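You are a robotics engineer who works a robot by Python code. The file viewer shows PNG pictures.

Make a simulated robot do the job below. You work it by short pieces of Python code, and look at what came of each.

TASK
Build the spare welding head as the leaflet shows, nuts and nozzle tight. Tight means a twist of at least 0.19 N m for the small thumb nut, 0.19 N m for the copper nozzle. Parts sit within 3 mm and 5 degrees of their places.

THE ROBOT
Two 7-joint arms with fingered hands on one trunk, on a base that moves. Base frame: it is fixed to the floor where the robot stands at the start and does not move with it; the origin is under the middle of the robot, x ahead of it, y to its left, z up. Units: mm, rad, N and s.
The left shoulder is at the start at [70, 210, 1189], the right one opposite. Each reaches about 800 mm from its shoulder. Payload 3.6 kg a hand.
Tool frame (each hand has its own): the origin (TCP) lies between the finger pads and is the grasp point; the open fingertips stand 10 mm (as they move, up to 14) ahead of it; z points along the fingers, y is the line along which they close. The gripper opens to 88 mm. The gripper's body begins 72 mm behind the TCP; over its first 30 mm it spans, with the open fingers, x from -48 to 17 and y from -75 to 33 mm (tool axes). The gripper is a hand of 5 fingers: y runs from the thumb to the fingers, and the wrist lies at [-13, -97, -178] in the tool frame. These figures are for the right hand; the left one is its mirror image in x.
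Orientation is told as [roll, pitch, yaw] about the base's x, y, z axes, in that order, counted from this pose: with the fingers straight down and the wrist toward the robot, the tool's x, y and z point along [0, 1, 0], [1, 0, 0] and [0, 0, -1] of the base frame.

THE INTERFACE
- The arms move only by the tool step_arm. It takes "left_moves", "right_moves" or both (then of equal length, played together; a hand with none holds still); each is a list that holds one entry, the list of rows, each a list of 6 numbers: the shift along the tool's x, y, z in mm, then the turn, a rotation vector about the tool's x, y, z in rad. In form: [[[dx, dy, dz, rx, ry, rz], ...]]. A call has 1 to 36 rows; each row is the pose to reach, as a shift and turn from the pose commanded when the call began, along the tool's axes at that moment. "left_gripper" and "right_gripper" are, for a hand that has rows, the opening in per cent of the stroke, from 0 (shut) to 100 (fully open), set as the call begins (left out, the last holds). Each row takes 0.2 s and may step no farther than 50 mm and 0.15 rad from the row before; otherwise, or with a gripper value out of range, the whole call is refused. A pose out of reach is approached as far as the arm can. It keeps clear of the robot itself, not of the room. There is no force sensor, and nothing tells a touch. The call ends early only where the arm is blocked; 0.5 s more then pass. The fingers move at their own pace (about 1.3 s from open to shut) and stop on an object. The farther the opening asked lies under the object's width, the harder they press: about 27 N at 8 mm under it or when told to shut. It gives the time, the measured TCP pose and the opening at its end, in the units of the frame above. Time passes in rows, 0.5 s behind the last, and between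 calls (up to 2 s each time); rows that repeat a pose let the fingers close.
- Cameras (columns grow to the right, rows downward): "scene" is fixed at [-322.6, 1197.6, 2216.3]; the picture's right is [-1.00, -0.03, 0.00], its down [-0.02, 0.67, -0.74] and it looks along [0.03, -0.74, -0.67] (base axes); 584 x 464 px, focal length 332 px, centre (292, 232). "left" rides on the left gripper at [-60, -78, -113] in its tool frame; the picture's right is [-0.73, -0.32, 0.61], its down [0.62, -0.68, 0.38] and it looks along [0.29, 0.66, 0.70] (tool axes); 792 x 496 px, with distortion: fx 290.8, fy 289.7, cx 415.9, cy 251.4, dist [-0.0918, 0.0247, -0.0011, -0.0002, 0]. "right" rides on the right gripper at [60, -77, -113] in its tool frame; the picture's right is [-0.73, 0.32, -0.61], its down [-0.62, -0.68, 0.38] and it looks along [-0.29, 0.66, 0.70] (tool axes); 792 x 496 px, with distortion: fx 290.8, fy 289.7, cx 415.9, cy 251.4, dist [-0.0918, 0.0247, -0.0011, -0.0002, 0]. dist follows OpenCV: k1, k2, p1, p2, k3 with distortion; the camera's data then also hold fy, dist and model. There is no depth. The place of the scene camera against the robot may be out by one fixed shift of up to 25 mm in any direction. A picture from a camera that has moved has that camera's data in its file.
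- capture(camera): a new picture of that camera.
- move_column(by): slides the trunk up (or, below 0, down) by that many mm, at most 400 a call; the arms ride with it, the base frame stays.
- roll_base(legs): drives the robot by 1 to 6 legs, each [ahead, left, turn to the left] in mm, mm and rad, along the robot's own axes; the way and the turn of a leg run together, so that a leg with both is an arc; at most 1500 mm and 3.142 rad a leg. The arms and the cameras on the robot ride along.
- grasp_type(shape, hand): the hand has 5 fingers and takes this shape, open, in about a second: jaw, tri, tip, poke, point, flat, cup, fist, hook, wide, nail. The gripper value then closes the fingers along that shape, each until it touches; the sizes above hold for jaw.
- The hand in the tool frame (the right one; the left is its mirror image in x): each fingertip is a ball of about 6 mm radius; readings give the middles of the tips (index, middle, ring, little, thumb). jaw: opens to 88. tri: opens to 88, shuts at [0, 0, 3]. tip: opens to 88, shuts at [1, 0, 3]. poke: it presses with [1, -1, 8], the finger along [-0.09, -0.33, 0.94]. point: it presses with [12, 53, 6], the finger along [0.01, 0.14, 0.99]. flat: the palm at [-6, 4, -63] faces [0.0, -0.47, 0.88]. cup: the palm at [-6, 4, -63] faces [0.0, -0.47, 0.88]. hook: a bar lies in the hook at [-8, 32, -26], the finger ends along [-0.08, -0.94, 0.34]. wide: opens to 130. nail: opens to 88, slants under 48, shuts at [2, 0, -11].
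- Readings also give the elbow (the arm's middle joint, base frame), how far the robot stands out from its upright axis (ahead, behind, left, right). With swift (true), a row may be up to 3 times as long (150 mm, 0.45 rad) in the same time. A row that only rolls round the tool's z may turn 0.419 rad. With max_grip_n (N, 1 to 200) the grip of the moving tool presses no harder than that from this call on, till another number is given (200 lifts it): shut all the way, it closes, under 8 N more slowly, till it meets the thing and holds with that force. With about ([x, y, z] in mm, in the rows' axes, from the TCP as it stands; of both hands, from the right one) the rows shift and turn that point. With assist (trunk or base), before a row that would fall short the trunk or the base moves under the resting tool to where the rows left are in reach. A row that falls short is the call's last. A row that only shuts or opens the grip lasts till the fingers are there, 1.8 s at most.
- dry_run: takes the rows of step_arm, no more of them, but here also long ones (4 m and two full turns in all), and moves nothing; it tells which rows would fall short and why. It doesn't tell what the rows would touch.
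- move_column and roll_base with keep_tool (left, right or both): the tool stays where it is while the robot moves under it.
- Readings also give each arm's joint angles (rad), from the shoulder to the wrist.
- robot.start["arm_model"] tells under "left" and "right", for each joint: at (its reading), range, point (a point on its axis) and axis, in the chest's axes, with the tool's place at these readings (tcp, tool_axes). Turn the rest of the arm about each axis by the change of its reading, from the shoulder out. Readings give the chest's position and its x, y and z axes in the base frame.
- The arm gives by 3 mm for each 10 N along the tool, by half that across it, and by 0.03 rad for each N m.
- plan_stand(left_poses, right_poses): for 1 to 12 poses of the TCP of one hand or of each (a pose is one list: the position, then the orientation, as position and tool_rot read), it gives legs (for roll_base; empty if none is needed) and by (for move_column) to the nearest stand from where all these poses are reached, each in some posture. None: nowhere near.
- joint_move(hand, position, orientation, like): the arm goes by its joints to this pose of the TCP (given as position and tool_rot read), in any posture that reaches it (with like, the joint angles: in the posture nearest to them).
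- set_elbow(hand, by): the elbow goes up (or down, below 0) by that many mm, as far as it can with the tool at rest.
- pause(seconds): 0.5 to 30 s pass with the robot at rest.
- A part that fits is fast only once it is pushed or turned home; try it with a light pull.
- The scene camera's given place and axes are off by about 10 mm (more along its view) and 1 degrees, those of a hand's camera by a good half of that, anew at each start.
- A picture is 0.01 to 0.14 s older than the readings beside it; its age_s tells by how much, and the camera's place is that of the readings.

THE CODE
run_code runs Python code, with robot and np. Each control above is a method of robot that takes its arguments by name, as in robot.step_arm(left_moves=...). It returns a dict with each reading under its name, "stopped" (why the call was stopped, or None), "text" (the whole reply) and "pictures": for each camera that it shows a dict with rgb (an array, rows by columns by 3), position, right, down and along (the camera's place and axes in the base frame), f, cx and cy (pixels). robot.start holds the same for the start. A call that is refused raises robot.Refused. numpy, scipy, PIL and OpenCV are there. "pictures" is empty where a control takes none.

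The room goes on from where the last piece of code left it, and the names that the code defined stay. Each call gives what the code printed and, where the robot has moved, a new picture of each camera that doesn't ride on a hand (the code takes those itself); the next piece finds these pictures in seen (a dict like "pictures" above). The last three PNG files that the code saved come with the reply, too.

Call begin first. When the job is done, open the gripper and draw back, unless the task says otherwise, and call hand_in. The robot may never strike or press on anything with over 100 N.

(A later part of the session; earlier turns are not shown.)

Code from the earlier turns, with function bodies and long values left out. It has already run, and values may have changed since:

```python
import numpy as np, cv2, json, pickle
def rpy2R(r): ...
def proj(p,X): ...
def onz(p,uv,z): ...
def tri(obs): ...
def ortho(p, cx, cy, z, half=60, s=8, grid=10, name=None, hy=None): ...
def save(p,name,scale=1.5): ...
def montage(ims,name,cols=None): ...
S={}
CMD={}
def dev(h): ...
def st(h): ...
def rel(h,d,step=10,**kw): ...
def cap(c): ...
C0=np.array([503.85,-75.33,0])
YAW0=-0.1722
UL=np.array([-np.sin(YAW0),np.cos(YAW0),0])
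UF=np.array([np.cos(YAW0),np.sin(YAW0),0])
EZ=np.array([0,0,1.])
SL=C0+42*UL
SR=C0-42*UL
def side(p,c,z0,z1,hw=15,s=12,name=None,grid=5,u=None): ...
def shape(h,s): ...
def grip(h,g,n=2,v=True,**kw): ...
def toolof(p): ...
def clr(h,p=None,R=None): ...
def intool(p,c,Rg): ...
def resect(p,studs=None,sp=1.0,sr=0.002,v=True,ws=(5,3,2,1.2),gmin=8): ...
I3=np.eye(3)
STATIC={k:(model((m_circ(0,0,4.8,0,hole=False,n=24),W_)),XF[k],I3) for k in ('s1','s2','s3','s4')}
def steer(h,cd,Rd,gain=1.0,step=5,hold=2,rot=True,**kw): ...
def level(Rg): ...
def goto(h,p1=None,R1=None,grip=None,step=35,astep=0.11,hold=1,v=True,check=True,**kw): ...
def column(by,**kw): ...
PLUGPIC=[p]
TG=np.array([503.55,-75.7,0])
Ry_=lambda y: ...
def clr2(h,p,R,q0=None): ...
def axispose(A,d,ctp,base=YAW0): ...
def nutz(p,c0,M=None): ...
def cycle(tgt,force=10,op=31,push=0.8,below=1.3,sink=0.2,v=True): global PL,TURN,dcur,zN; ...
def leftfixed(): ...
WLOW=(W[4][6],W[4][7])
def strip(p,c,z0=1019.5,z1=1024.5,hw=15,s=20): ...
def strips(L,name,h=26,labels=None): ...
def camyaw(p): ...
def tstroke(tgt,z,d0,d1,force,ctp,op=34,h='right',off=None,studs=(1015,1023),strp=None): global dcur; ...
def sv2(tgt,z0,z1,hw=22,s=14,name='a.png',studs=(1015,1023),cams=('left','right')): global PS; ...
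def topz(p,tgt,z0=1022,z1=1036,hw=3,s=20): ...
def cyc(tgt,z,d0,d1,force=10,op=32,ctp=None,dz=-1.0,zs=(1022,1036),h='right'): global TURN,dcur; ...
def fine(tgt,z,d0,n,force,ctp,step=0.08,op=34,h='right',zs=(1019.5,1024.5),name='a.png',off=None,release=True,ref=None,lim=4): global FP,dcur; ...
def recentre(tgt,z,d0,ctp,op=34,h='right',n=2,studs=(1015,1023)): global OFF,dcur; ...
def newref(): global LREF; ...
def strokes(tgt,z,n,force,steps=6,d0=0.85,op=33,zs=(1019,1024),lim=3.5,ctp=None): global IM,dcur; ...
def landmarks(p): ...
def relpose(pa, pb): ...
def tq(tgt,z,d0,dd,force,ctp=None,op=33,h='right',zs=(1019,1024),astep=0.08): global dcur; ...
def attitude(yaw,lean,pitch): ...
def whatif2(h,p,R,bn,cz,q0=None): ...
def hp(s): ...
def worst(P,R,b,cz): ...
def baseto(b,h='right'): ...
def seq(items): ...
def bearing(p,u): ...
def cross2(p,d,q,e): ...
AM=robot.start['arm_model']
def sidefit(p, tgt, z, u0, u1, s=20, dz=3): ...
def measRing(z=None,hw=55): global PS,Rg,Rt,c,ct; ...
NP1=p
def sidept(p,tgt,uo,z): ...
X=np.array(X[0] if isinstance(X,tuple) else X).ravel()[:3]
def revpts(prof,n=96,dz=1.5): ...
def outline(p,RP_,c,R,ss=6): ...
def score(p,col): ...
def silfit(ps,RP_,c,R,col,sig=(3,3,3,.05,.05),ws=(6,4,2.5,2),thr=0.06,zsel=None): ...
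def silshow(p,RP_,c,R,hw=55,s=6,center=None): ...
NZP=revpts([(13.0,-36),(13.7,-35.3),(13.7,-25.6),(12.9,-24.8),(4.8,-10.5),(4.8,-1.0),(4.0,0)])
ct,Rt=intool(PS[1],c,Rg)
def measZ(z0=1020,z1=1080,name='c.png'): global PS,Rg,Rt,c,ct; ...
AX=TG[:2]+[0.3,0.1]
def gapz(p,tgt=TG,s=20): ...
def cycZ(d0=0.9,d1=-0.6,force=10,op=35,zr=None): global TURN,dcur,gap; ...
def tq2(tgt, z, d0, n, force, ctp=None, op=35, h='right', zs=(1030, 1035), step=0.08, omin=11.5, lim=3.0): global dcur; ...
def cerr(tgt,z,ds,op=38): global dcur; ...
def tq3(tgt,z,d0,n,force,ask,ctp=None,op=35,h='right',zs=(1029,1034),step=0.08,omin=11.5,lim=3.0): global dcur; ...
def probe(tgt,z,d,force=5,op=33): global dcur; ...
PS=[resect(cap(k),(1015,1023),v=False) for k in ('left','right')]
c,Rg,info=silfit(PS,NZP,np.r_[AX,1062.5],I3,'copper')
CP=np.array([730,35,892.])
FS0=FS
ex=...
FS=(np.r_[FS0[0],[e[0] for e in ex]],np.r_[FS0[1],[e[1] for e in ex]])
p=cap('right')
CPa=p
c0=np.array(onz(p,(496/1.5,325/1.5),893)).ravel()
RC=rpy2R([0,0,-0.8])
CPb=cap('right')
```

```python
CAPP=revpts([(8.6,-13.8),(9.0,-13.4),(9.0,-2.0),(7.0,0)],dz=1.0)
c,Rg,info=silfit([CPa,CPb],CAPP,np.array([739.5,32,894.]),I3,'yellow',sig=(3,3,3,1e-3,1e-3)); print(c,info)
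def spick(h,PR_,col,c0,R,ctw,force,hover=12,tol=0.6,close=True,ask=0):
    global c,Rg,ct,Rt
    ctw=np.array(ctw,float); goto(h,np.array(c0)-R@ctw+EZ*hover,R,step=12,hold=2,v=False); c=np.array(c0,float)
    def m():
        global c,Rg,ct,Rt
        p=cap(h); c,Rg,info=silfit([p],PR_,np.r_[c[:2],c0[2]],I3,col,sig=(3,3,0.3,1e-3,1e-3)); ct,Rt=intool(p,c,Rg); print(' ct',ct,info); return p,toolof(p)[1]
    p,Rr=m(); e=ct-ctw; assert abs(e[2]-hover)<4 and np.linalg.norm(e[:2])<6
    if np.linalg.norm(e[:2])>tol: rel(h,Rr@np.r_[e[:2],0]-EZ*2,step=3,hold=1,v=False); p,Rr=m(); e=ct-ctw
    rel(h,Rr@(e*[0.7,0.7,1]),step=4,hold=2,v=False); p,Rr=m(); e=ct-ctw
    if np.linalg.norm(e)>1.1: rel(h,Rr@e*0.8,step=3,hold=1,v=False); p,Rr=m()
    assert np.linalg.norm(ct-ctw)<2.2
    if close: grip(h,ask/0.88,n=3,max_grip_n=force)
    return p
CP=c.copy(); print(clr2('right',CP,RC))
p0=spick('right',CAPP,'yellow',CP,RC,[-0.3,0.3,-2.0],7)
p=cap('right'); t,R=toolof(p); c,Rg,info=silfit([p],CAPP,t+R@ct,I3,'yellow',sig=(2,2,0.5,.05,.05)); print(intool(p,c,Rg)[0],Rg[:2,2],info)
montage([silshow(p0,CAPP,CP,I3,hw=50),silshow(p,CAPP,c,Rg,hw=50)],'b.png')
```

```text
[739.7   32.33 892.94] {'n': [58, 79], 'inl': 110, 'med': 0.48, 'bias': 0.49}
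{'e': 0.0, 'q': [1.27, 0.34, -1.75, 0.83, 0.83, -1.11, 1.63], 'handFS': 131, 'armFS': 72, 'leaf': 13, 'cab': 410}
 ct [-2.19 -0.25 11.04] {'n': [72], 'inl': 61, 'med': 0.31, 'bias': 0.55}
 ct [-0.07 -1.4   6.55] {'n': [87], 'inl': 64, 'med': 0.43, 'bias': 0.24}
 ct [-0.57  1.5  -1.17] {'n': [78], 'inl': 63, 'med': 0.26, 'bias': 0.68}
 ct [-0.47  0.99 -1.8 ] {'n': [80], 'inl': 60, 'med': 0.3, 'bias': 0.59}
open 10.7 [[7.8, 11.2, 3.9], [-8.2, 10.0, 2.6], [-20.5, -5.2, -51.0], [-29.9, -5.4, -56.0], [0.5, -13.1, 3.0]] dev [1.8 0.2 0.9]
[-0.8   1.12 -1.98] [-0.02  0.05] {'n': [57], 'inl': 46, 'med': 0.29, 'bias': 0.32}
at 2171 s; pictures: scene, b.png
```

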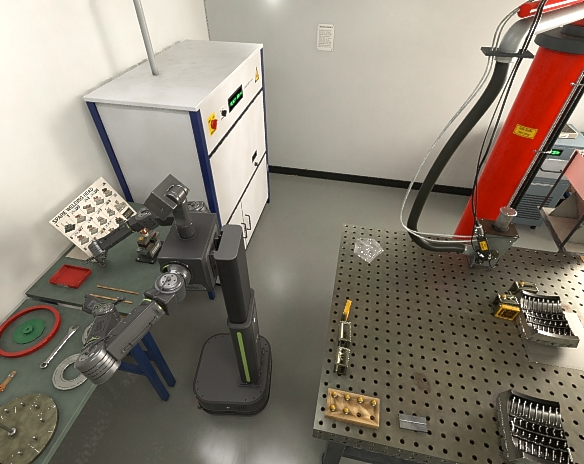

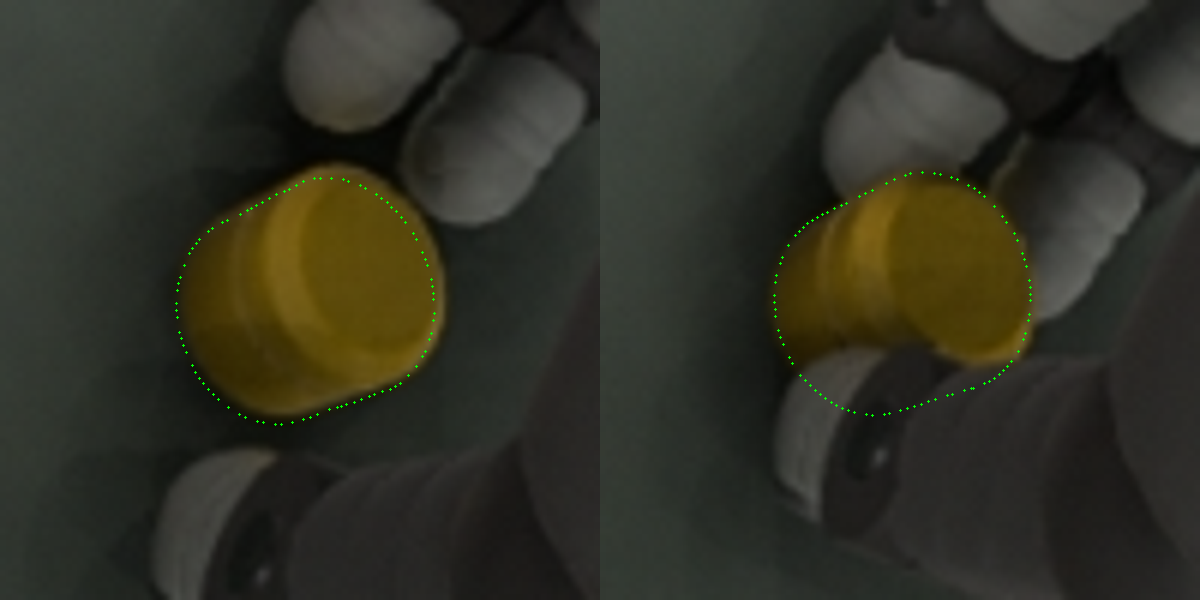

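```python
ct,Rt=intool(p,c,Rg)
rel('right',[0,0,25],step=8,hold=0); rel('right',[-25,0,80],step=20,hold=0); print(S['right_opening'])
column(110); print(st('right'))
goto('right',[620,-20,1125],[0,0,-0.3],step=25,hold=0)
goto('right',np.r_[TG[:2],1100],[0,0,YAW0+0.55],step=20,hold=1)
goto('left',WLOW[0]+[0,120,80],WLOW[1],step=40,hold=0)
print(clr('left',WLOW[0]+[0,0,50],WLOW[1]))
goto('left',WLOW[0]+[0,0,50],WLOW[1],step=25,hold=2)
def measC(PR_,col,tgt,H_,z0,z1,hw=24,name='c.png',h='right',sig=(2,2,2,.05,.05),zsel=None):
    global c,Rg,ct,Rt,PS
    o='left' if h=='right' else 'right'
    PS=[resect(cap(k),(1015,1023),v=False) for k in (o,h)]
    t,R=toolof(PS[1]); c,Rg,info=silfit(PS,PR_,t+R@ct,R@Rt,col,sig=sig,zsel=zsel); ct,Rt=intool(PS[1],c,Rg); T_=np.r_[tgt[:2],0]
    print('top',c-T_,'base',c-Rg[:,2]*H_-T_,'up',Rg[:2,2].round(3),'ct',ct,info,'o',S[h+'_opening'],'dev',dev(h)[0].round(1))
    s=600/(z1-z0); montage([side(PS[0],tgt,z0,z1,hw=hw,s=s),silshow(PS[1],PR_,c,Rg,hw=55,s=5.4),silshow(PS[0],PR_,c,Rg,hw=55,s=5.4)],name)
measC(CAPP,'yellow',TG,13.8,1055,1110)
```

```text
t=2172 r p=[737.5, 32.1, 915.8] r=[0.001, 0.001, -0.797] dev=[-0.3, 0.1, -0.9] [1, 0, 3] open=11.7 q=[1.31, 0.38, -1.75, 0.93, 0.84, -1.16, 1.64] cab=465
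t=2173 r p=[714.5, 32.6, 995.6] r=[0.003, -0.001, -0.797] dev=[1.7, 0.6, -1.1] [1, -3, 3] open=11.7 q=[1.54, 0.53, -1.87, 1.27, 0.97, -1.3, 1.74] cab=422
11.7
chest [64.6, 267.4, 1386.0] None
left cmd-meas [ 0.43 -1.75  0.44] [ 0.25 -2.71 -0.58] rms 0.4125670476588677
right cmd-meas [-0.86  0.45 -1.67] [ 2.13  2.24 -2.43] rms 0.4550995760198665
t=2175 r p=[713.9, 32.3, 1107.7] r=[0.001, 0.001, -0.797] dev=[0.9, -0.4, 1.7] [-2, -2, 2] open=11.7 q=[1.56, 0.53, -1.89, 1.28, 0.98, -1.3, 1.74] cab=419
t=2178 r p=[619.4, -19.9, 1125.0] r=[0.003, -0.001, -0.301] dev=[-0.6, 0.1, 0.0] [3, -2, -1] open=11.7 q=[1.7, 1.01, -2.01, 1.87, 0.85, -1.04, 1.44] cab=293
t=2180 r p=[504.0, -75.5, 1099.5] r=[-0.005, -0.006, 0.374] dev=[0.5, 0.2, -0.5] [-2, -7, -4] open=11.7 q=[1.72, 1.52, -2.11, 2.08, 1.14, -0.6, 0.36] cab=209
t=2182 l p=[561.4, 173.3, 1050.7] r=[-0.525, -0.692, -0.208] dev=[0.9, -0.5, -0.1] [-1, 0, -3] open=37.0 q=[1.1, 0.37, -1.98, 1.71, 2.42, 0.95, -0.72]
{'arm_stud': 144, 'hand_stud': 91, 'leaf': 249, 'other': 119, 'cab': 562, 'ik': 0.0, 'q': [0.85, 0.01, -1.74, 1.28, 2.37, 0.82, -0.86]}
t=2184 l p=[560.6, 53.8, 1020.5] r=[-0.525, -0.692, -0.208] dev=[0.1, -0.0, -0.3] [-1, 0, -3] open=37.0 q=[0.96, -0.0, -1.88, 1.29, 2.44, 0.9, -0.76]
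top [  -0.66   -0.83 1104.52] base [  -0.34   -0.94 1090.73] up [-0.02  0.01] ct [-0.29  0.38 -3.79] {'n': [79, 63], 'inl': 123, 'med': 0.28, 'bias': -0.08} o 9.8 dev [0.5 0.5 0. ]
at 2184 s; pictures: scene, c.png
```

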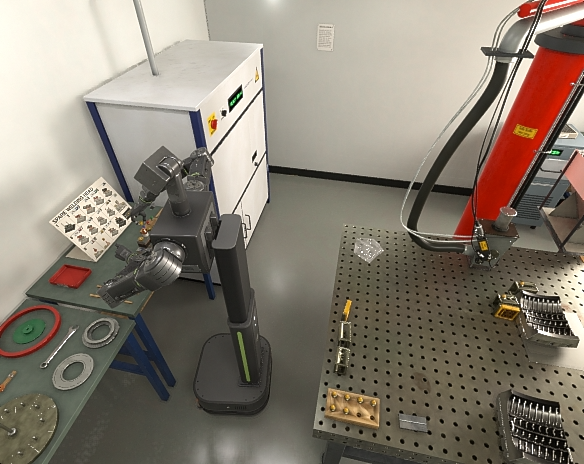

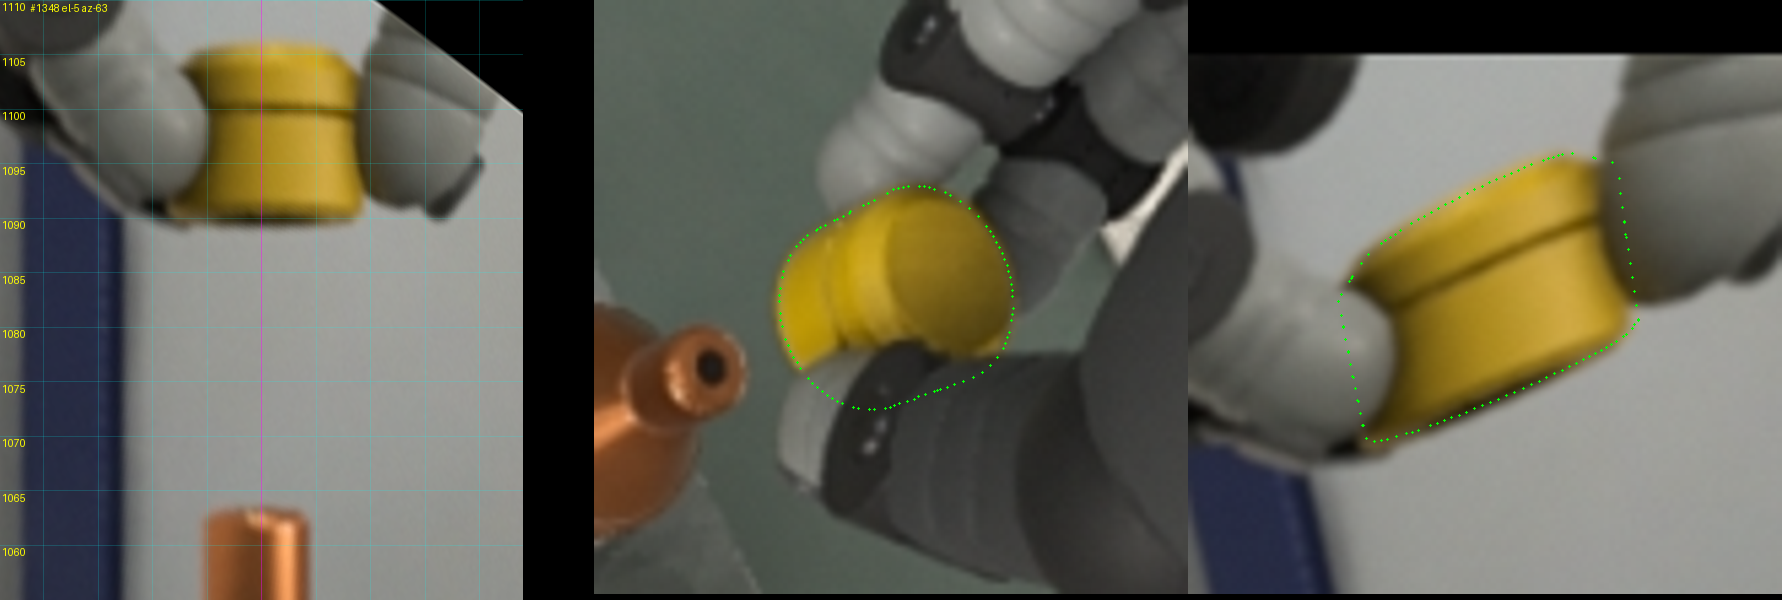

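```python
CAPP=revpts([(8.5,-15),(9.0,-14.5),(9.0,-2.0),(7.0,0)],dz=1.0)
cn,_,info=silfit(PS,NZP,np.r_[AX,1062.7],I3,'copper',sig=(2,2,1,1e-3,1e-3)); print('nozzle',cn-TG,info); NT=cn.copy()
c,Rg,info=silfit(PS,CAPP,c,Rg,'yellow',sig=(2,2,2,.05,.05)); ct,Rt=intool(PS[1],c,Rg); print(c-TG,Rg[:2,2],info)
steer('right',np.r_[NT[:2],NT[2]+18],level(Rg),step=6)
measC(CAPP,'yellow',NT,15,1045,1090)
cn,_,info=silfit(PS,NZP,NT,I3,'copper',sig=(2,2,1,1e-3,1e-3)); print('nozzle',cn-NT,info)
```

```text
nozzle [   0.49   -0.   1063.57] {'n': [104, 98], 'inl': 169, 'med': 0.31, 'bias': -0.64}
[  -0.32   -0.1  1104.98] [-0.02  0.06] {'n': [78, 70], 'inl': 126, 'med': 0.29, 'bias': -0.72}
top [   0.49   -0.51 1080.47] base [   0.07    0.23 1065.49] up [ 0.03 -0.05] ct [-0.49  0.92 -4.17] {'n': [77, 58], 'inl': 118, 'med': 0.29, 'bias': -0.59} o 9.2 dev [-0.5  0.8 -1.2]
nozzle [-0.1  -0.06 -0.1 ] {'n': [113, 75], 'inl': 152, 'med': 0.28, 'bias': -0.76}
at 2186 s; pictures: scene, c.png
```

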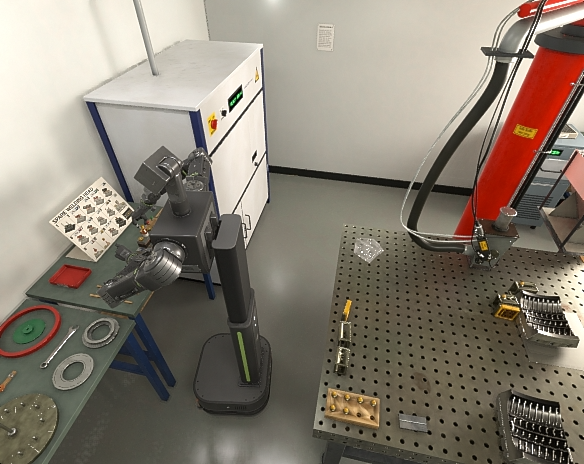

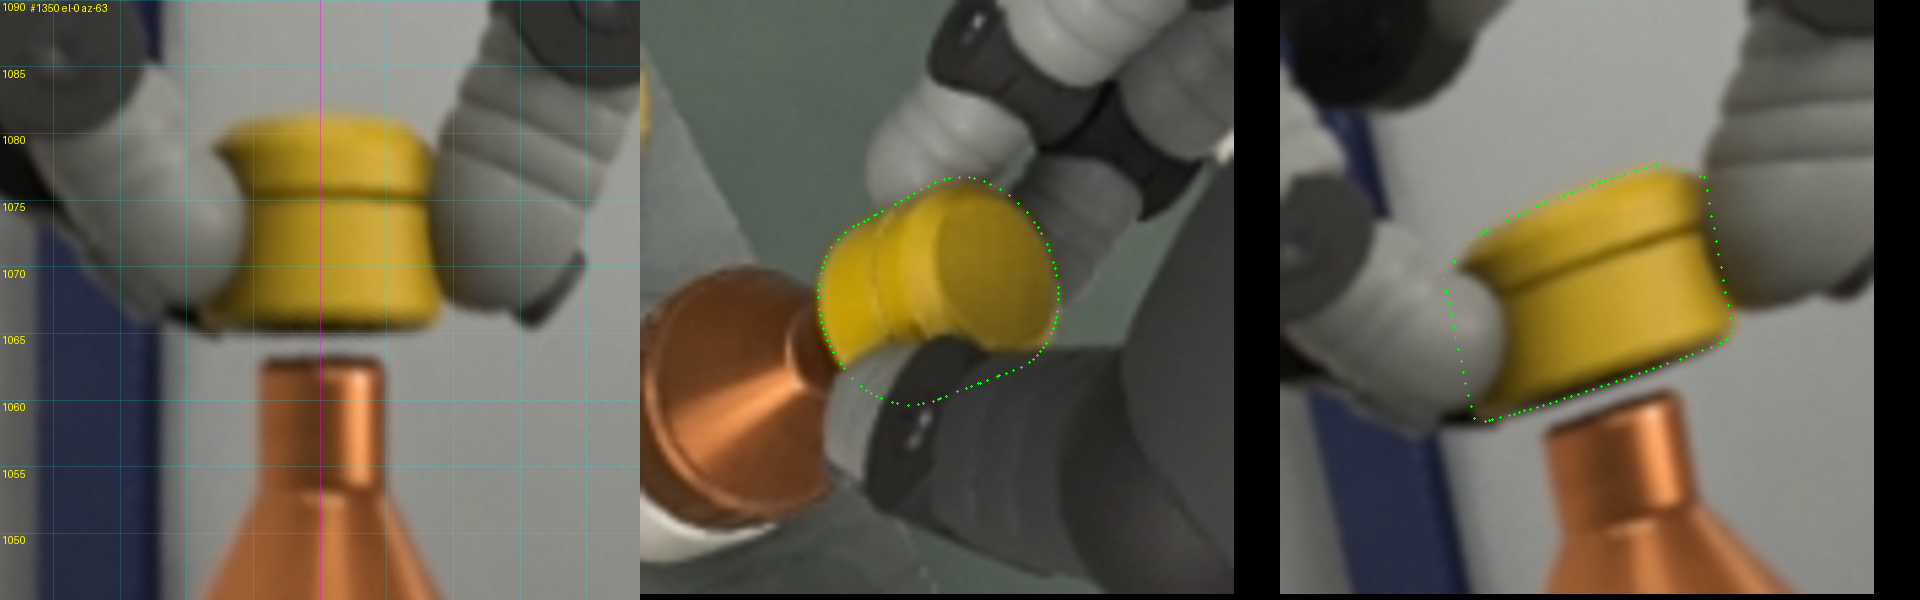

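```python
steer('right',np.r_[NT[:2]+[-0.1,0],c[2]-0.5],level(Rg),gain=0.75,hold=1)
rel('right',[0,0,-5.5],step=1.5,hold=2); measC(CAPP,'yellow',NT,15,1045,1090)
```

```text
t=2188 r p=[503.6, -75.6, 1070.0] r=[0.019, -0.017, 0.372] dev=[-0.3, -0.5, -0.7] [2, -5, -6] open=9.2 q=[1.65, 1.48, -2.13, 2.03, 1.09, -0.5, 0.41] cab=209
top [   1.14   -0.74 1075.23] base [   0.38    0.18 1060.28] up [ 0.05 -0.06] ct [-1.33  1.53 -3.88] {'n': [76, 59], 'inl': 113, 'med': 0.25, 'bias': -0.67} o 9.2 dev [-0.3 -0.5 -0.7]
at 2188 s; pictures: scene, c.png
```

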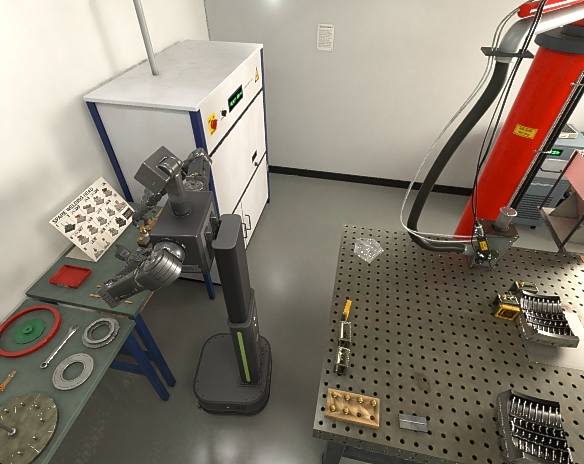

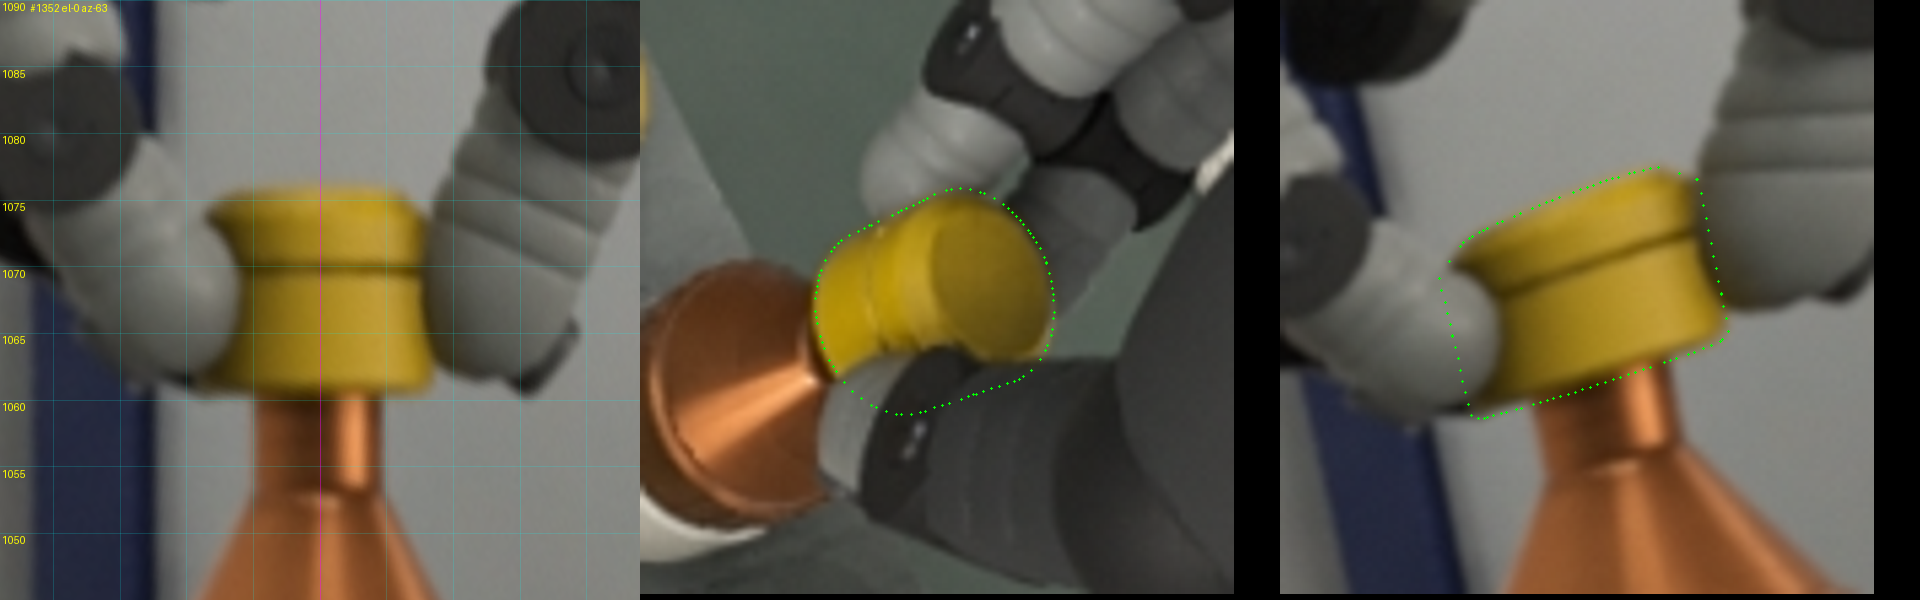

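```python
rel('right',[0,0,-5],step=1.5,hold=2); measC(CAPP,'yellow',NT,15,1040,1085,sig=(2,2,2,.01,.01))
```

```text
t=2190 r p=[505.0, -73.7, 1066.3] r=[0.019, -0.015, 0.372] dev=[1.1, 1.4, 0.6] [1, -3, -6] open=9.1 q=[1.63, 1.48, -2.13, 2.02, 1.07, -0.48, 0.43] cab=215
top [   1.21   -0.48 1070.25] base [   0.2     0.39 1055.31] up [ 0.07 -0.06] ct [-1.55  1.16 -3.85] {'n': [70, 61], 'inl': 107, 'med': 0.32, 'bias': -0.23} o 9.1 dev [1.1 1.4 0.6]
at 2190 s; pictures: scene, c.png
```

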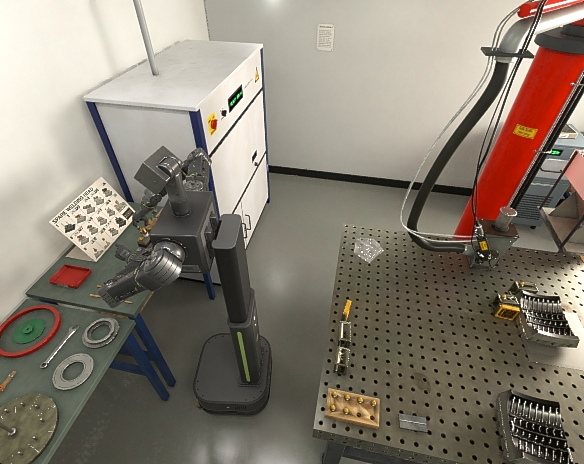

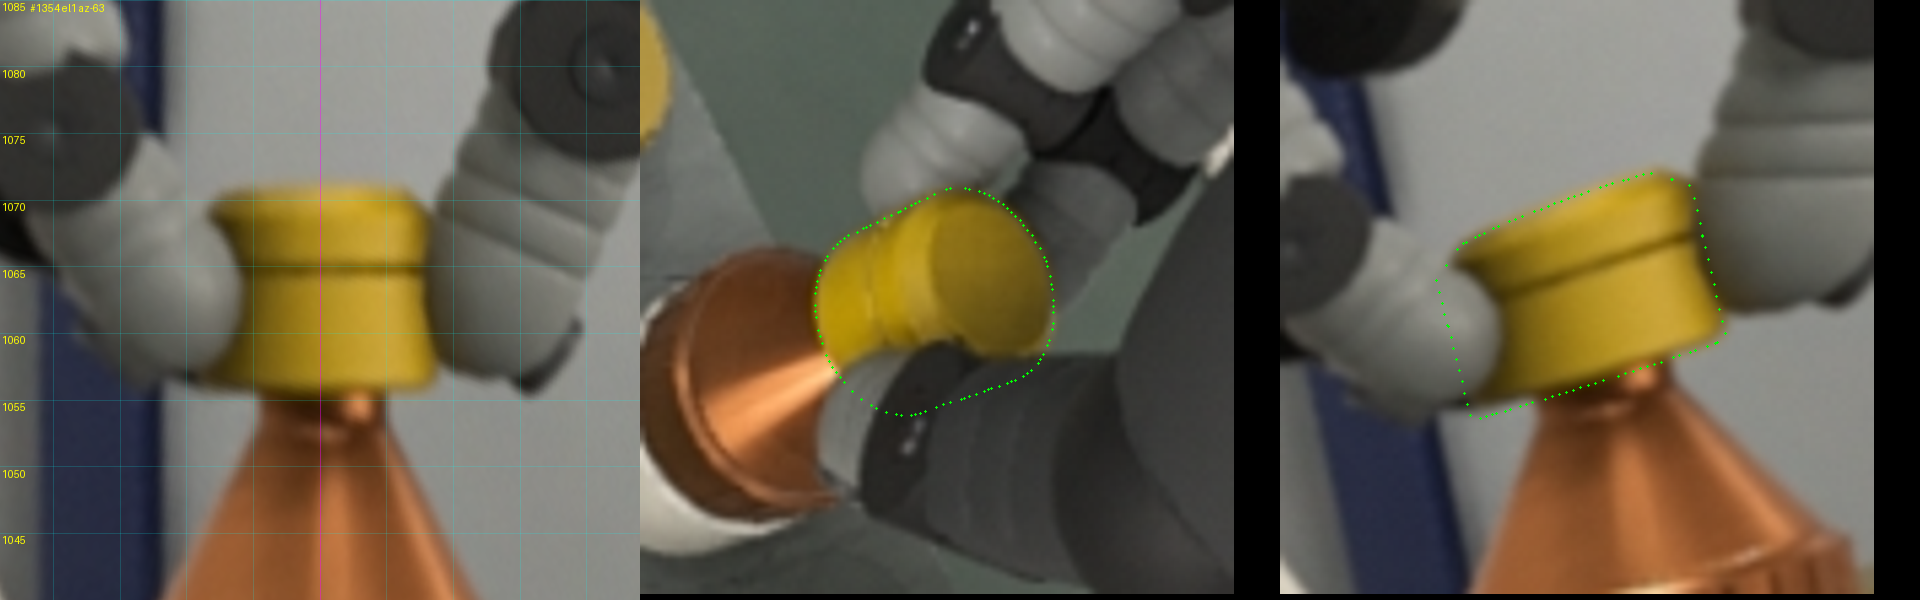

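```python
rel('right',[0,0,-3.5],step=1.2,hold=2); pl1=resect(cap('left'),(1015,1023),v=False)
grip('right',28/0.88,1); rel('right',[0,0,30],step=8,hold=1)
PS=[resect(cap(k),(1015,1023),v=False) for k in ('left','right')]
c,Rg,info=silfit(PS,CAPP,np.r_[NT[:2],1068],I3,'yellow',sig=(2,2,2,.03,.03)); print(c-np.r_[NT[:2],0],Rg[:2,2],info)
montage([side(pl1,NT,1040,1085,hw=20,s=14),side(PS[0],NT,1040,1085,hw=20,s=14),silshow(PS[1],CAPP,c,Rg,hw=50)],'c.png')
```

```text
t=2191 r p=[504.8, -74.7, 1064.1] r=[0.019, -0.017, 0.372] dev=[0.9, 0.4, 1.9] [2, -5, -6] open=8.9 q=[1.63, 1.47, -2.14, 2.02, 1.07, -0.47, 0.43] cab=214
open 27.5 [[7.4, 19.8, 3.0], [-6.9, 19.4, 3.4], [-21.2, -6.6, -46.1], [-30.1, -6.6, -52.4], [-0.9, -21.0, 2.3]] dev [1.2 0.3 0. ]
t=2194 r p=[503.6, -75.2, 1091.9] r=[0.019, -0.017, 0.372] dev=[-0.3, -0.1, -0.3] [2, -5, -6] open=27.5 q=[1.68, 1.52, -2.09, 2.07, 1.16, -0.56, 0.35] cab=207
[   0.26    0.19 1069.17] [0.   0.01] {'n': [87, 76], 'inl': 127, 'med': 0.3, 'bias': -0.39}
at 2194 s; pictures: scene, c.png
```

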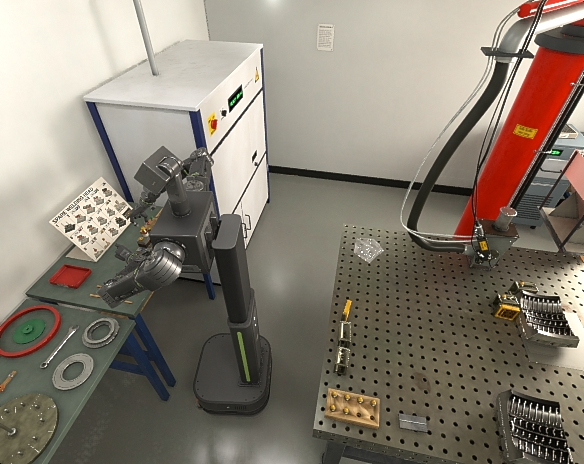

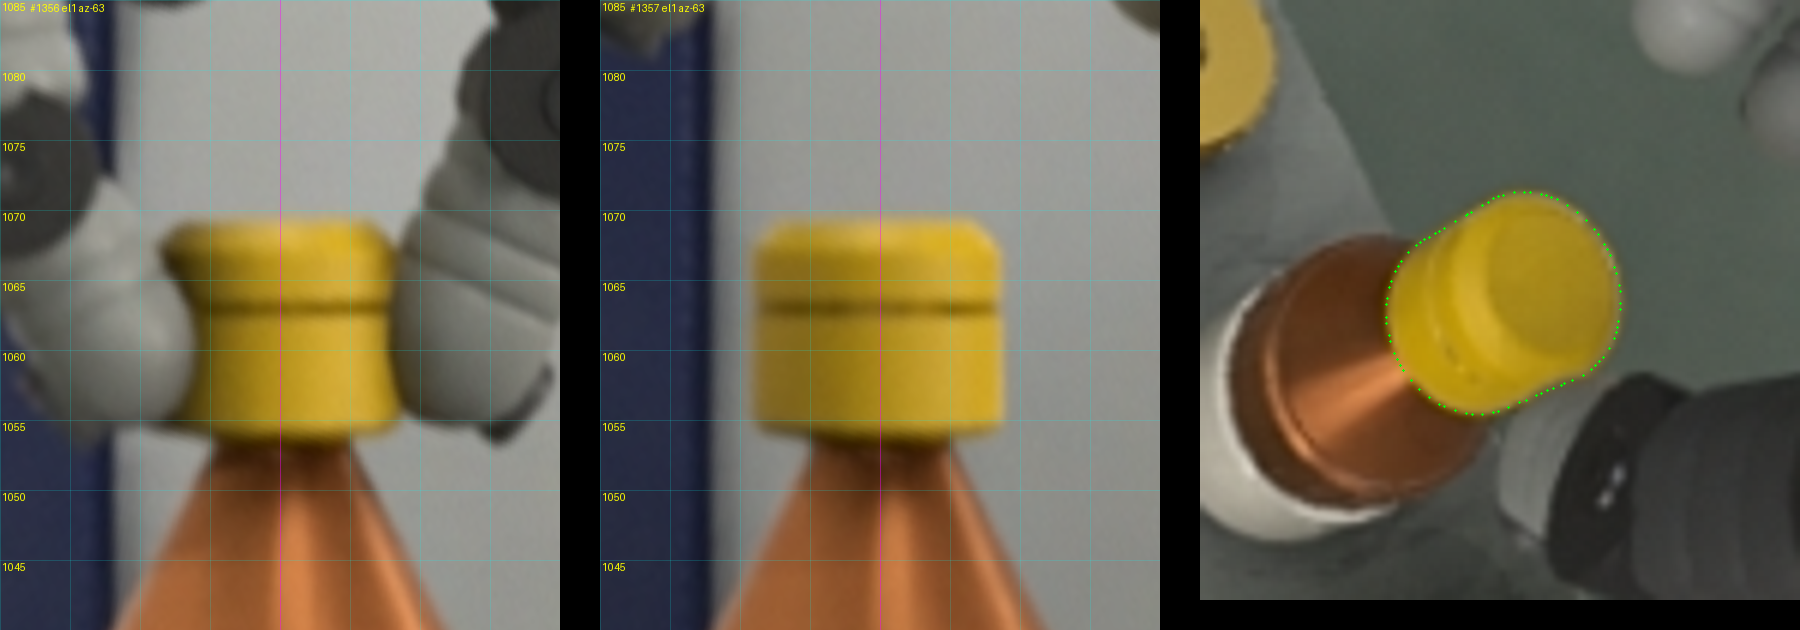

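```python
shape('right','poke'); print(S['right_fingertips'])
RPK=rpy2R([0,0,YAW0+0.55]); tipo=np.array([1,-1,8.])
def pokeat(tgt,ztop,R,depths=(0,2,4,6,8),z0=None,z1=None,h='right',hw=16,col=None,PR_=None):
    o='left' if h=='right' else 'right'; tp=tipo*[1 if h=='right' else -1,1,1]
    goto(h,np.r_[tgt[:2],ztop+6]-R@tp,R,step=8,hold=2,v=False)
    p=resect(cap(h),(1015,1023),v=False); t,Rr=toolof(p); e=t+Rr@tp-np.r_[tgt[:2],ztop+6]; print('tip err',e,'index',S[h+'_fingertips'][0]); base=CMD[h][0]-e-EZ*6; ims=[]; z_0=dev(h)[0][2]
    for d in depths:
        goto(h,base-EZ*d,R,step=2,hold=1,v=False); q=resect(cap(o),(1015,1023),v=False); dv=dev(h)[0]
        zt=silfit([q],PR_,np.r_[tgt[:2],ztop],I3,col,sig=(.3,.3,3,1e-3,1e-3))[0][2] if col else 0
        print(d,'dev',dv.round(1),'index',S[h+'_fingertips'][0],'top',round(zt,2)); ims.append(side(q,tgt,z0,z1,hw=hw,s=10))
        if np.linalg.norm(dv[:2])>3: break
    goto(h,base+EZ*15,R,step=5,hold=1,v=False); q=resect(cap(o),(1015,1023),v=False); ims.append(side(q,tgt,z0,z1,hw=hw,s=10))
    if col: print('after',silfit([q],PR_,np.r_[tgt[:2],ztop],I3,col,sig=(.3,.3,3,1e-3,1e-3))[0][2])
    montage(ims,'a.png',cols=6)
pokeat(NT,1069.2,RPK,z0=1045,z1=1090,col='yellow',PR_=CAPP)
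```

```text
[[1.9, 6.2, 3.7], [-7.3, -2.2, -38.0], [-20.8, -6.7, -44.0], [-33.0, -9.0, -45.8], [9.4, 0.5, -31.4]]
tip err [-1.49 -0.13  0.3 ] index [2.1, 1.1, 3.3]
0 dev [1.2 0.9 1. ] index [1.6, -0.2, 2.5] top 1069.01
2 dev [1.2 1.  2.8] index [1.6, -0.2, 2.5] top 1069.17
4 dev [1.6 0.6 5.5] index [2.3, -1.4, 1.8] top 1068.49
6 dev [2.2 1.5 6.4] index [1.8, -2.9, 2.0] top 1068.55
LARGE DEV t=2201 r p=[509.8, -73.6, 1075.3] r=[0.001, -0.005, 0.374] dev=[3.0, 2.5, 6.4] [3, -4, -4] open=0.1 q=[1.63, 1.47, -2.09, 2.02, 1.09, -0.53, 0.41] cab=213
8 dev [3.  2.5 6.4] index [3.4, -7.8, -0.5] top 1069.2
after 1069.263929893049
at 2202 s; pictures: scene, a.png
```

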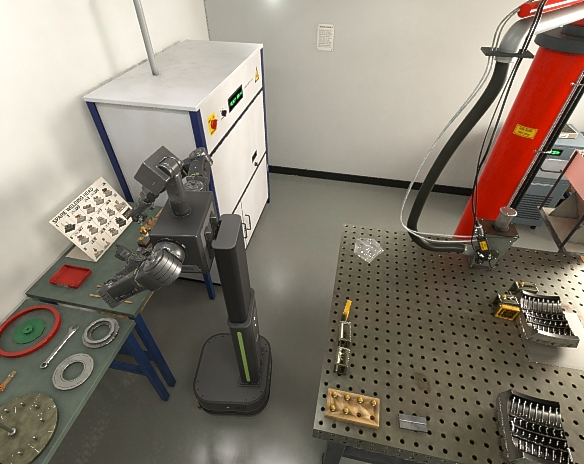

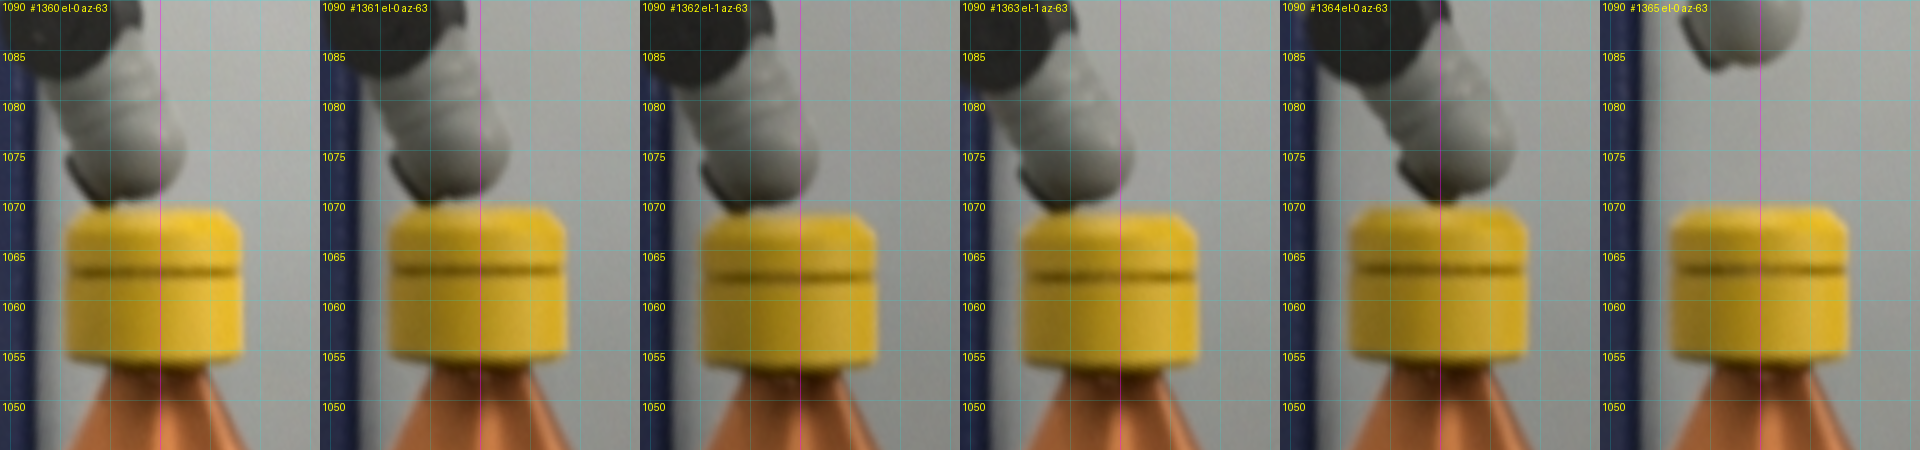

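```python
rel('right',[0,0,25],step=10,hold=0,v=False); shape('right','tip'); grip('right',26/0.88,1)
ex=[(np.r_[TG[:2],1062],11)]; FS=(np.r_[FS[0],[e[0] for e in ex]],np.r_[FS[1],[e[1] for e in ex]])
goto('right',[520,-200,1110],[0,0,0.1],step=30,hold=0)
print(clr2('right',[530,-320,950],attitude(-0.1,0,-0.35)))
goto('right',[530,-310,1020],attitude(-0.1,0,-0.2),step=30,hold=0)
goto('right',[535,-335,950],attitude(-0.1,0,-0.35),step=25,hold=2)
PP1=cap('right'); save(PP1,'a.png')
```

```text
open 23.0 [[-0.3, 17.6, 4.0], [-7.3, -2.9, -38.9], [-20.4, -5.9, -47.2], [-31.3, -6.5, -51.8], [0.5, -20.9, 2.1]] dev [-0.5 -0.9  0.9]
t=2208 r p=[519.2, -200.7, 1108.7] r=[0.004, 0.001, 0.104] dev=[-0.8, -0.7, -1.3] [4, 1, 4] open=24.4 q=[1.64, 1.61, -1.96, 1.81, 1.38, -0.62, 0.17] cab=202
{'e': 0.0, 'q': [1.02, 1.27, -2.06, 1.1, 1.46, 0.43, 0.36], 'handFS': 110, 'armFS': 150, 'leaf': 175, 'cab': 121}
t=2210 r p=[529.2, -310.0, 1020.3] r=[-0.001, -0.199, -0.109] dev=[-0.8, 0.0, 0.3] [-1, 1, -9] open=24.4 q=[1.12, 1.49, -1.8, 1.39, 2.03, -0.05, -0.38] cab=212
t=2212 r p=[533.6, -334.7, 950.3] r=[-0.002, -0.348, -0.103] dev=[-1.4, 0.3, 0.3] [-2, 2, -4] open=24.4 q=[0.0, 1.09, -0.35, 1.04, 2.54, -0.24, -1.4] cab=244
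at 2212 s; pictures: scene, a.png
```

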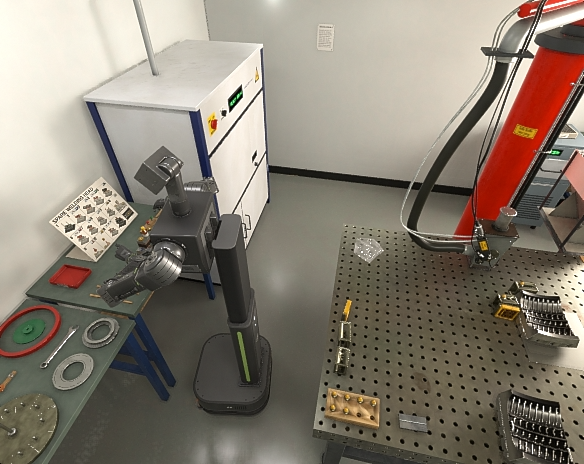

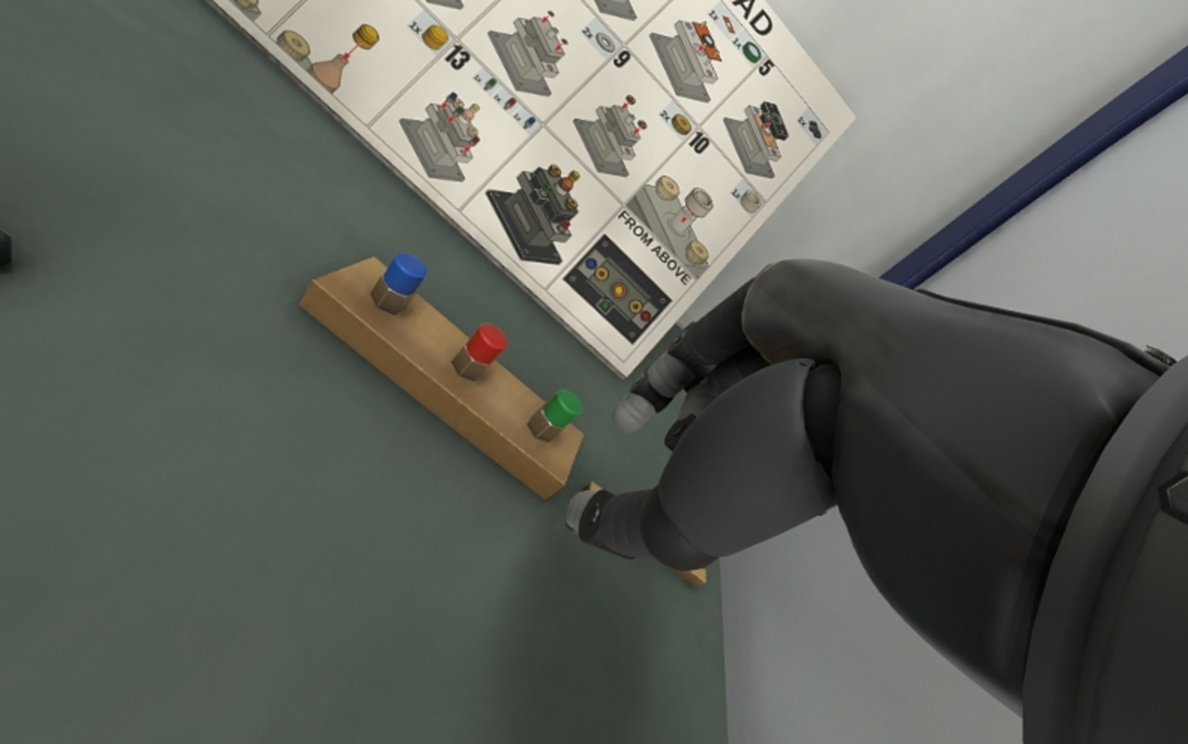

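```python
PLP=revpts([(6.7,-12),(7,-11.7),(7,-0.7),(6.3,0)],dz=1.0)
PQ=PLUGPIC if isinstance(PLUGPIC,list) else [PLUGPIC]; print([(q['id'],q['position']) for q in PQ])
PLG={}
for col,u1,u2 in (('blue',(408,265),(648,203)),('red',(491,336),(694,241)),('green',(568,403),None)):
    if u2: X=tri([(PP1,np.array(u1)/1.5),(NP1,np.array(u2)/1.5)])
    print(col,X if u2 else '',onz(PP1,np.array(u1)/1.5,922)); PLG[col]=np.array(onz(PP1,np.array(u1)/1.5,922)).ravel()
for col in PLG:
    c,Rg,info=silfit([PP1]+PQ[:2],PLP,PLG[col],I3,col,sig=(4,4,4,1e-3,1e-3),ws=(8,5,3,2)); PLG[col]=c; print(col,c,info)
montage([side(PP1,PLG[k],880,935,hw=16,s=11) for k in PLG]+[silshow(PP1,PLP,PLG['red'],I3,hw=30,s=6)],'b.png')
```

```text
[(406, array([ 590.55, -298.72, 1055.49])), (411, array([ 590.78, -300.27,  983.54])), (468, array([ 467.97, -238.92, 1099.78])), (469, array([ 471.27, -231.82, 1047.69])), (472, array([ 470.36, -230.92, 1001.18]))]
blue (array([ 607.48, -244.59,  915.01]), [0.37, 0.37]) [ 597.3  -246.04  922.  ]
red (array([ 600.4 , -289.98,  914.47]), [0.62, 0.62]) [ 590.3  -288.67  922.  ]
green  [ 582.12 -331.52  922.  ]
blue [ 601.68 -246.08  921.01] {'n': [69, 12, 5], 'inl': 77, 'med': 0.18, 'bias': -0.42}
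red [ 590.25 -289.19  923.84] {'n': [69, 2, 11], 'inl': 79, 'med': 0.15, 'bias': -0.78}

Python died in this piece (out of memory, or a crash in a library). The names are as they were before it; the robot is as its last call left it.
at 2212 s; pictures: none, as the robot has not moved
```

```python
_outline0=outline
def outline(p,RP_,c,R,ss=6):
    X=RP_.reshape(-1,3)@R.T+c; uv=proj(p,X)
    if ((X-p['position'])@p['along']).min()<15 or np.ptp(uv,axis=0).max()>350 or not np.isfinite(uv).all(): raise ValueError('part not well in view')
    return _outline0(p,RP_,c,R,ss)
PLP=revpts([(6.7,-10),(7,-9.7),(7,-0.7),(6.3,0)],dz=1.0)
PLG={}
for col,u1 in (('blue',(408,265)),('red',(491,336)),('green',(568,403))):
    c0=np.array(onz(PP1,np.array(u1)/1.5,914.8)).ravel()
    c,Rg,info=silfit([PP1],PLP,c0,I3,col,sig=(3,3,0.2,1e-3,1e-3)); PLG[col]=c; print(col,c,info)
montage([side(PP1,PLG[k],875,925,hw=16,s=12) for k in PLG]+[silshow(PP1,PLP,PLG['red'],I3,hw=30,s=6)],'b.png'); print(st('right'))
```

```text
blue [ 607.74 -245.21  914.79] {'n': [51], 'inl': 48, 'med': 0.19, 'bias': -0.07}
red [ 600.92 -290.52  914.82] {'n': [60], 'inl': 47, 'med': 0.36, 'bias': 0.29}
green [ 592.99 -335.94  914.82] {'n': [55], 'inl': 41, 'med': 0.41, 'bias': 0.21}
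t=2212 r p=[533.6, -334.7, 950.3] r=[-0.002, -0.348, -0.103] dev=[-1.4, 0.3, 0.3] [-2, 2, -4] open=24.4 q=[0.0, 1.09, -0.35, 1.04, 2.54, -0.24, -1.4] cab=244
at 2212 s; pictures: b.png
```

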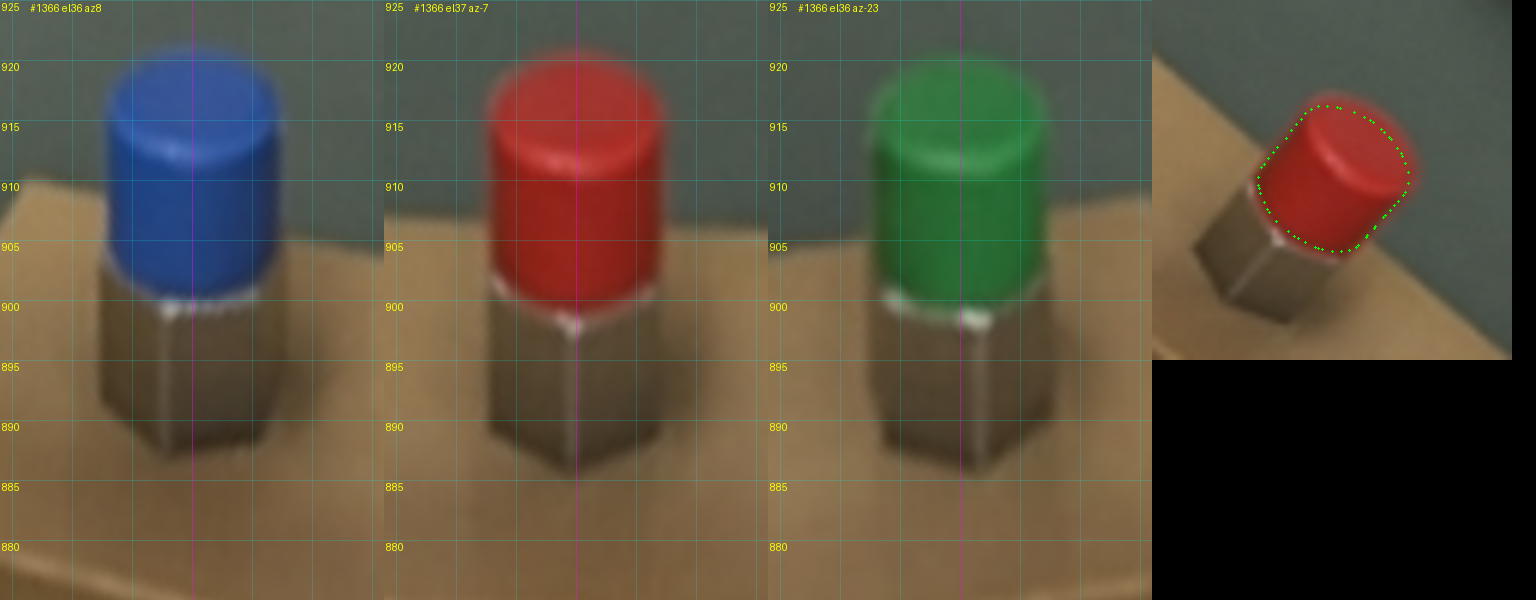

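```python
PLP=revpts([(6.9,-11.3),(7.15,-11),(7.15,-0.8),(6.4,0)],dz=1.0)
for col in PLG:
    c,Rg,info=silfit([PP1],PLP,np.r_[PLG[col][:2],915.3],I3,col,sig=(3,3,0.2,1e-3,1e-3)); PLG[col]=c; print(col,c,info)
print(UL,UF)
for k,v in STATIC.items():
    M,c_,R_=v[:3] if isinstance(v,(list,tuple)) else (v,np.zeros(3),I3)
    X=M['P']@R_.T+c_-C0; print(k,'UL',(X@UL).min().round(1),(X@UL).max().round(1),'UF',(X@UF).min().round(1),(X@UF).max().round(1),'z',X[:,2].min().round(1),X[:,2].max().round(1))
print(AM['right']['range'])
```

```text
blue [ 609.77 -245.03  915.33] {'n': [68], 'inl': 67, 'med': 0.34, 'bias': 0.28}
red [ 601.99 -290.66  915.32] {'n': [60], 'inl': 60, 'med': 0.26, 'bias': 0.13}
green [ 593.9  -336.33  915.32] {'n': [58], 'inl': 58, 'med': 0.24, 'bias': 0.03}
[0.17 0.99 0.  ] [ 0.99 -0.17  0.  ]
s1 UL 67.2 76.8 UF 37.2 46.7 z 892.8 892.8
s2 UL 67.2 76.8 UF -46.9 -37.3 z 892.7 892.7
s3 UL -76.8 -67.2 UF -46.9 -37.3 z 892.4 892.4
s4 UL -76.8 -67.2 UF 37.2 46.8 z 892.4 892.4
sv UL -79.4 78.7 UF -23.8 24.3 z 966.5 967.8
tp UL -52.3 51.5 UF -24.0 24.0 z 1010.8 1036.2
kb UL -12.4 11.7 UF -48.2 -26.3 z 992.7 993.4
[[-1.15192, 2.96706], [-0.40143, 2.56563], [-2.56563, 2.56563], [0.03491, 2.51327], [-2.86234, 2.86234], [-1.41372, 1.41372], [-3.00197, 3.00197]]
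at 2212 s; pictures: none, as the robot has not moved
```

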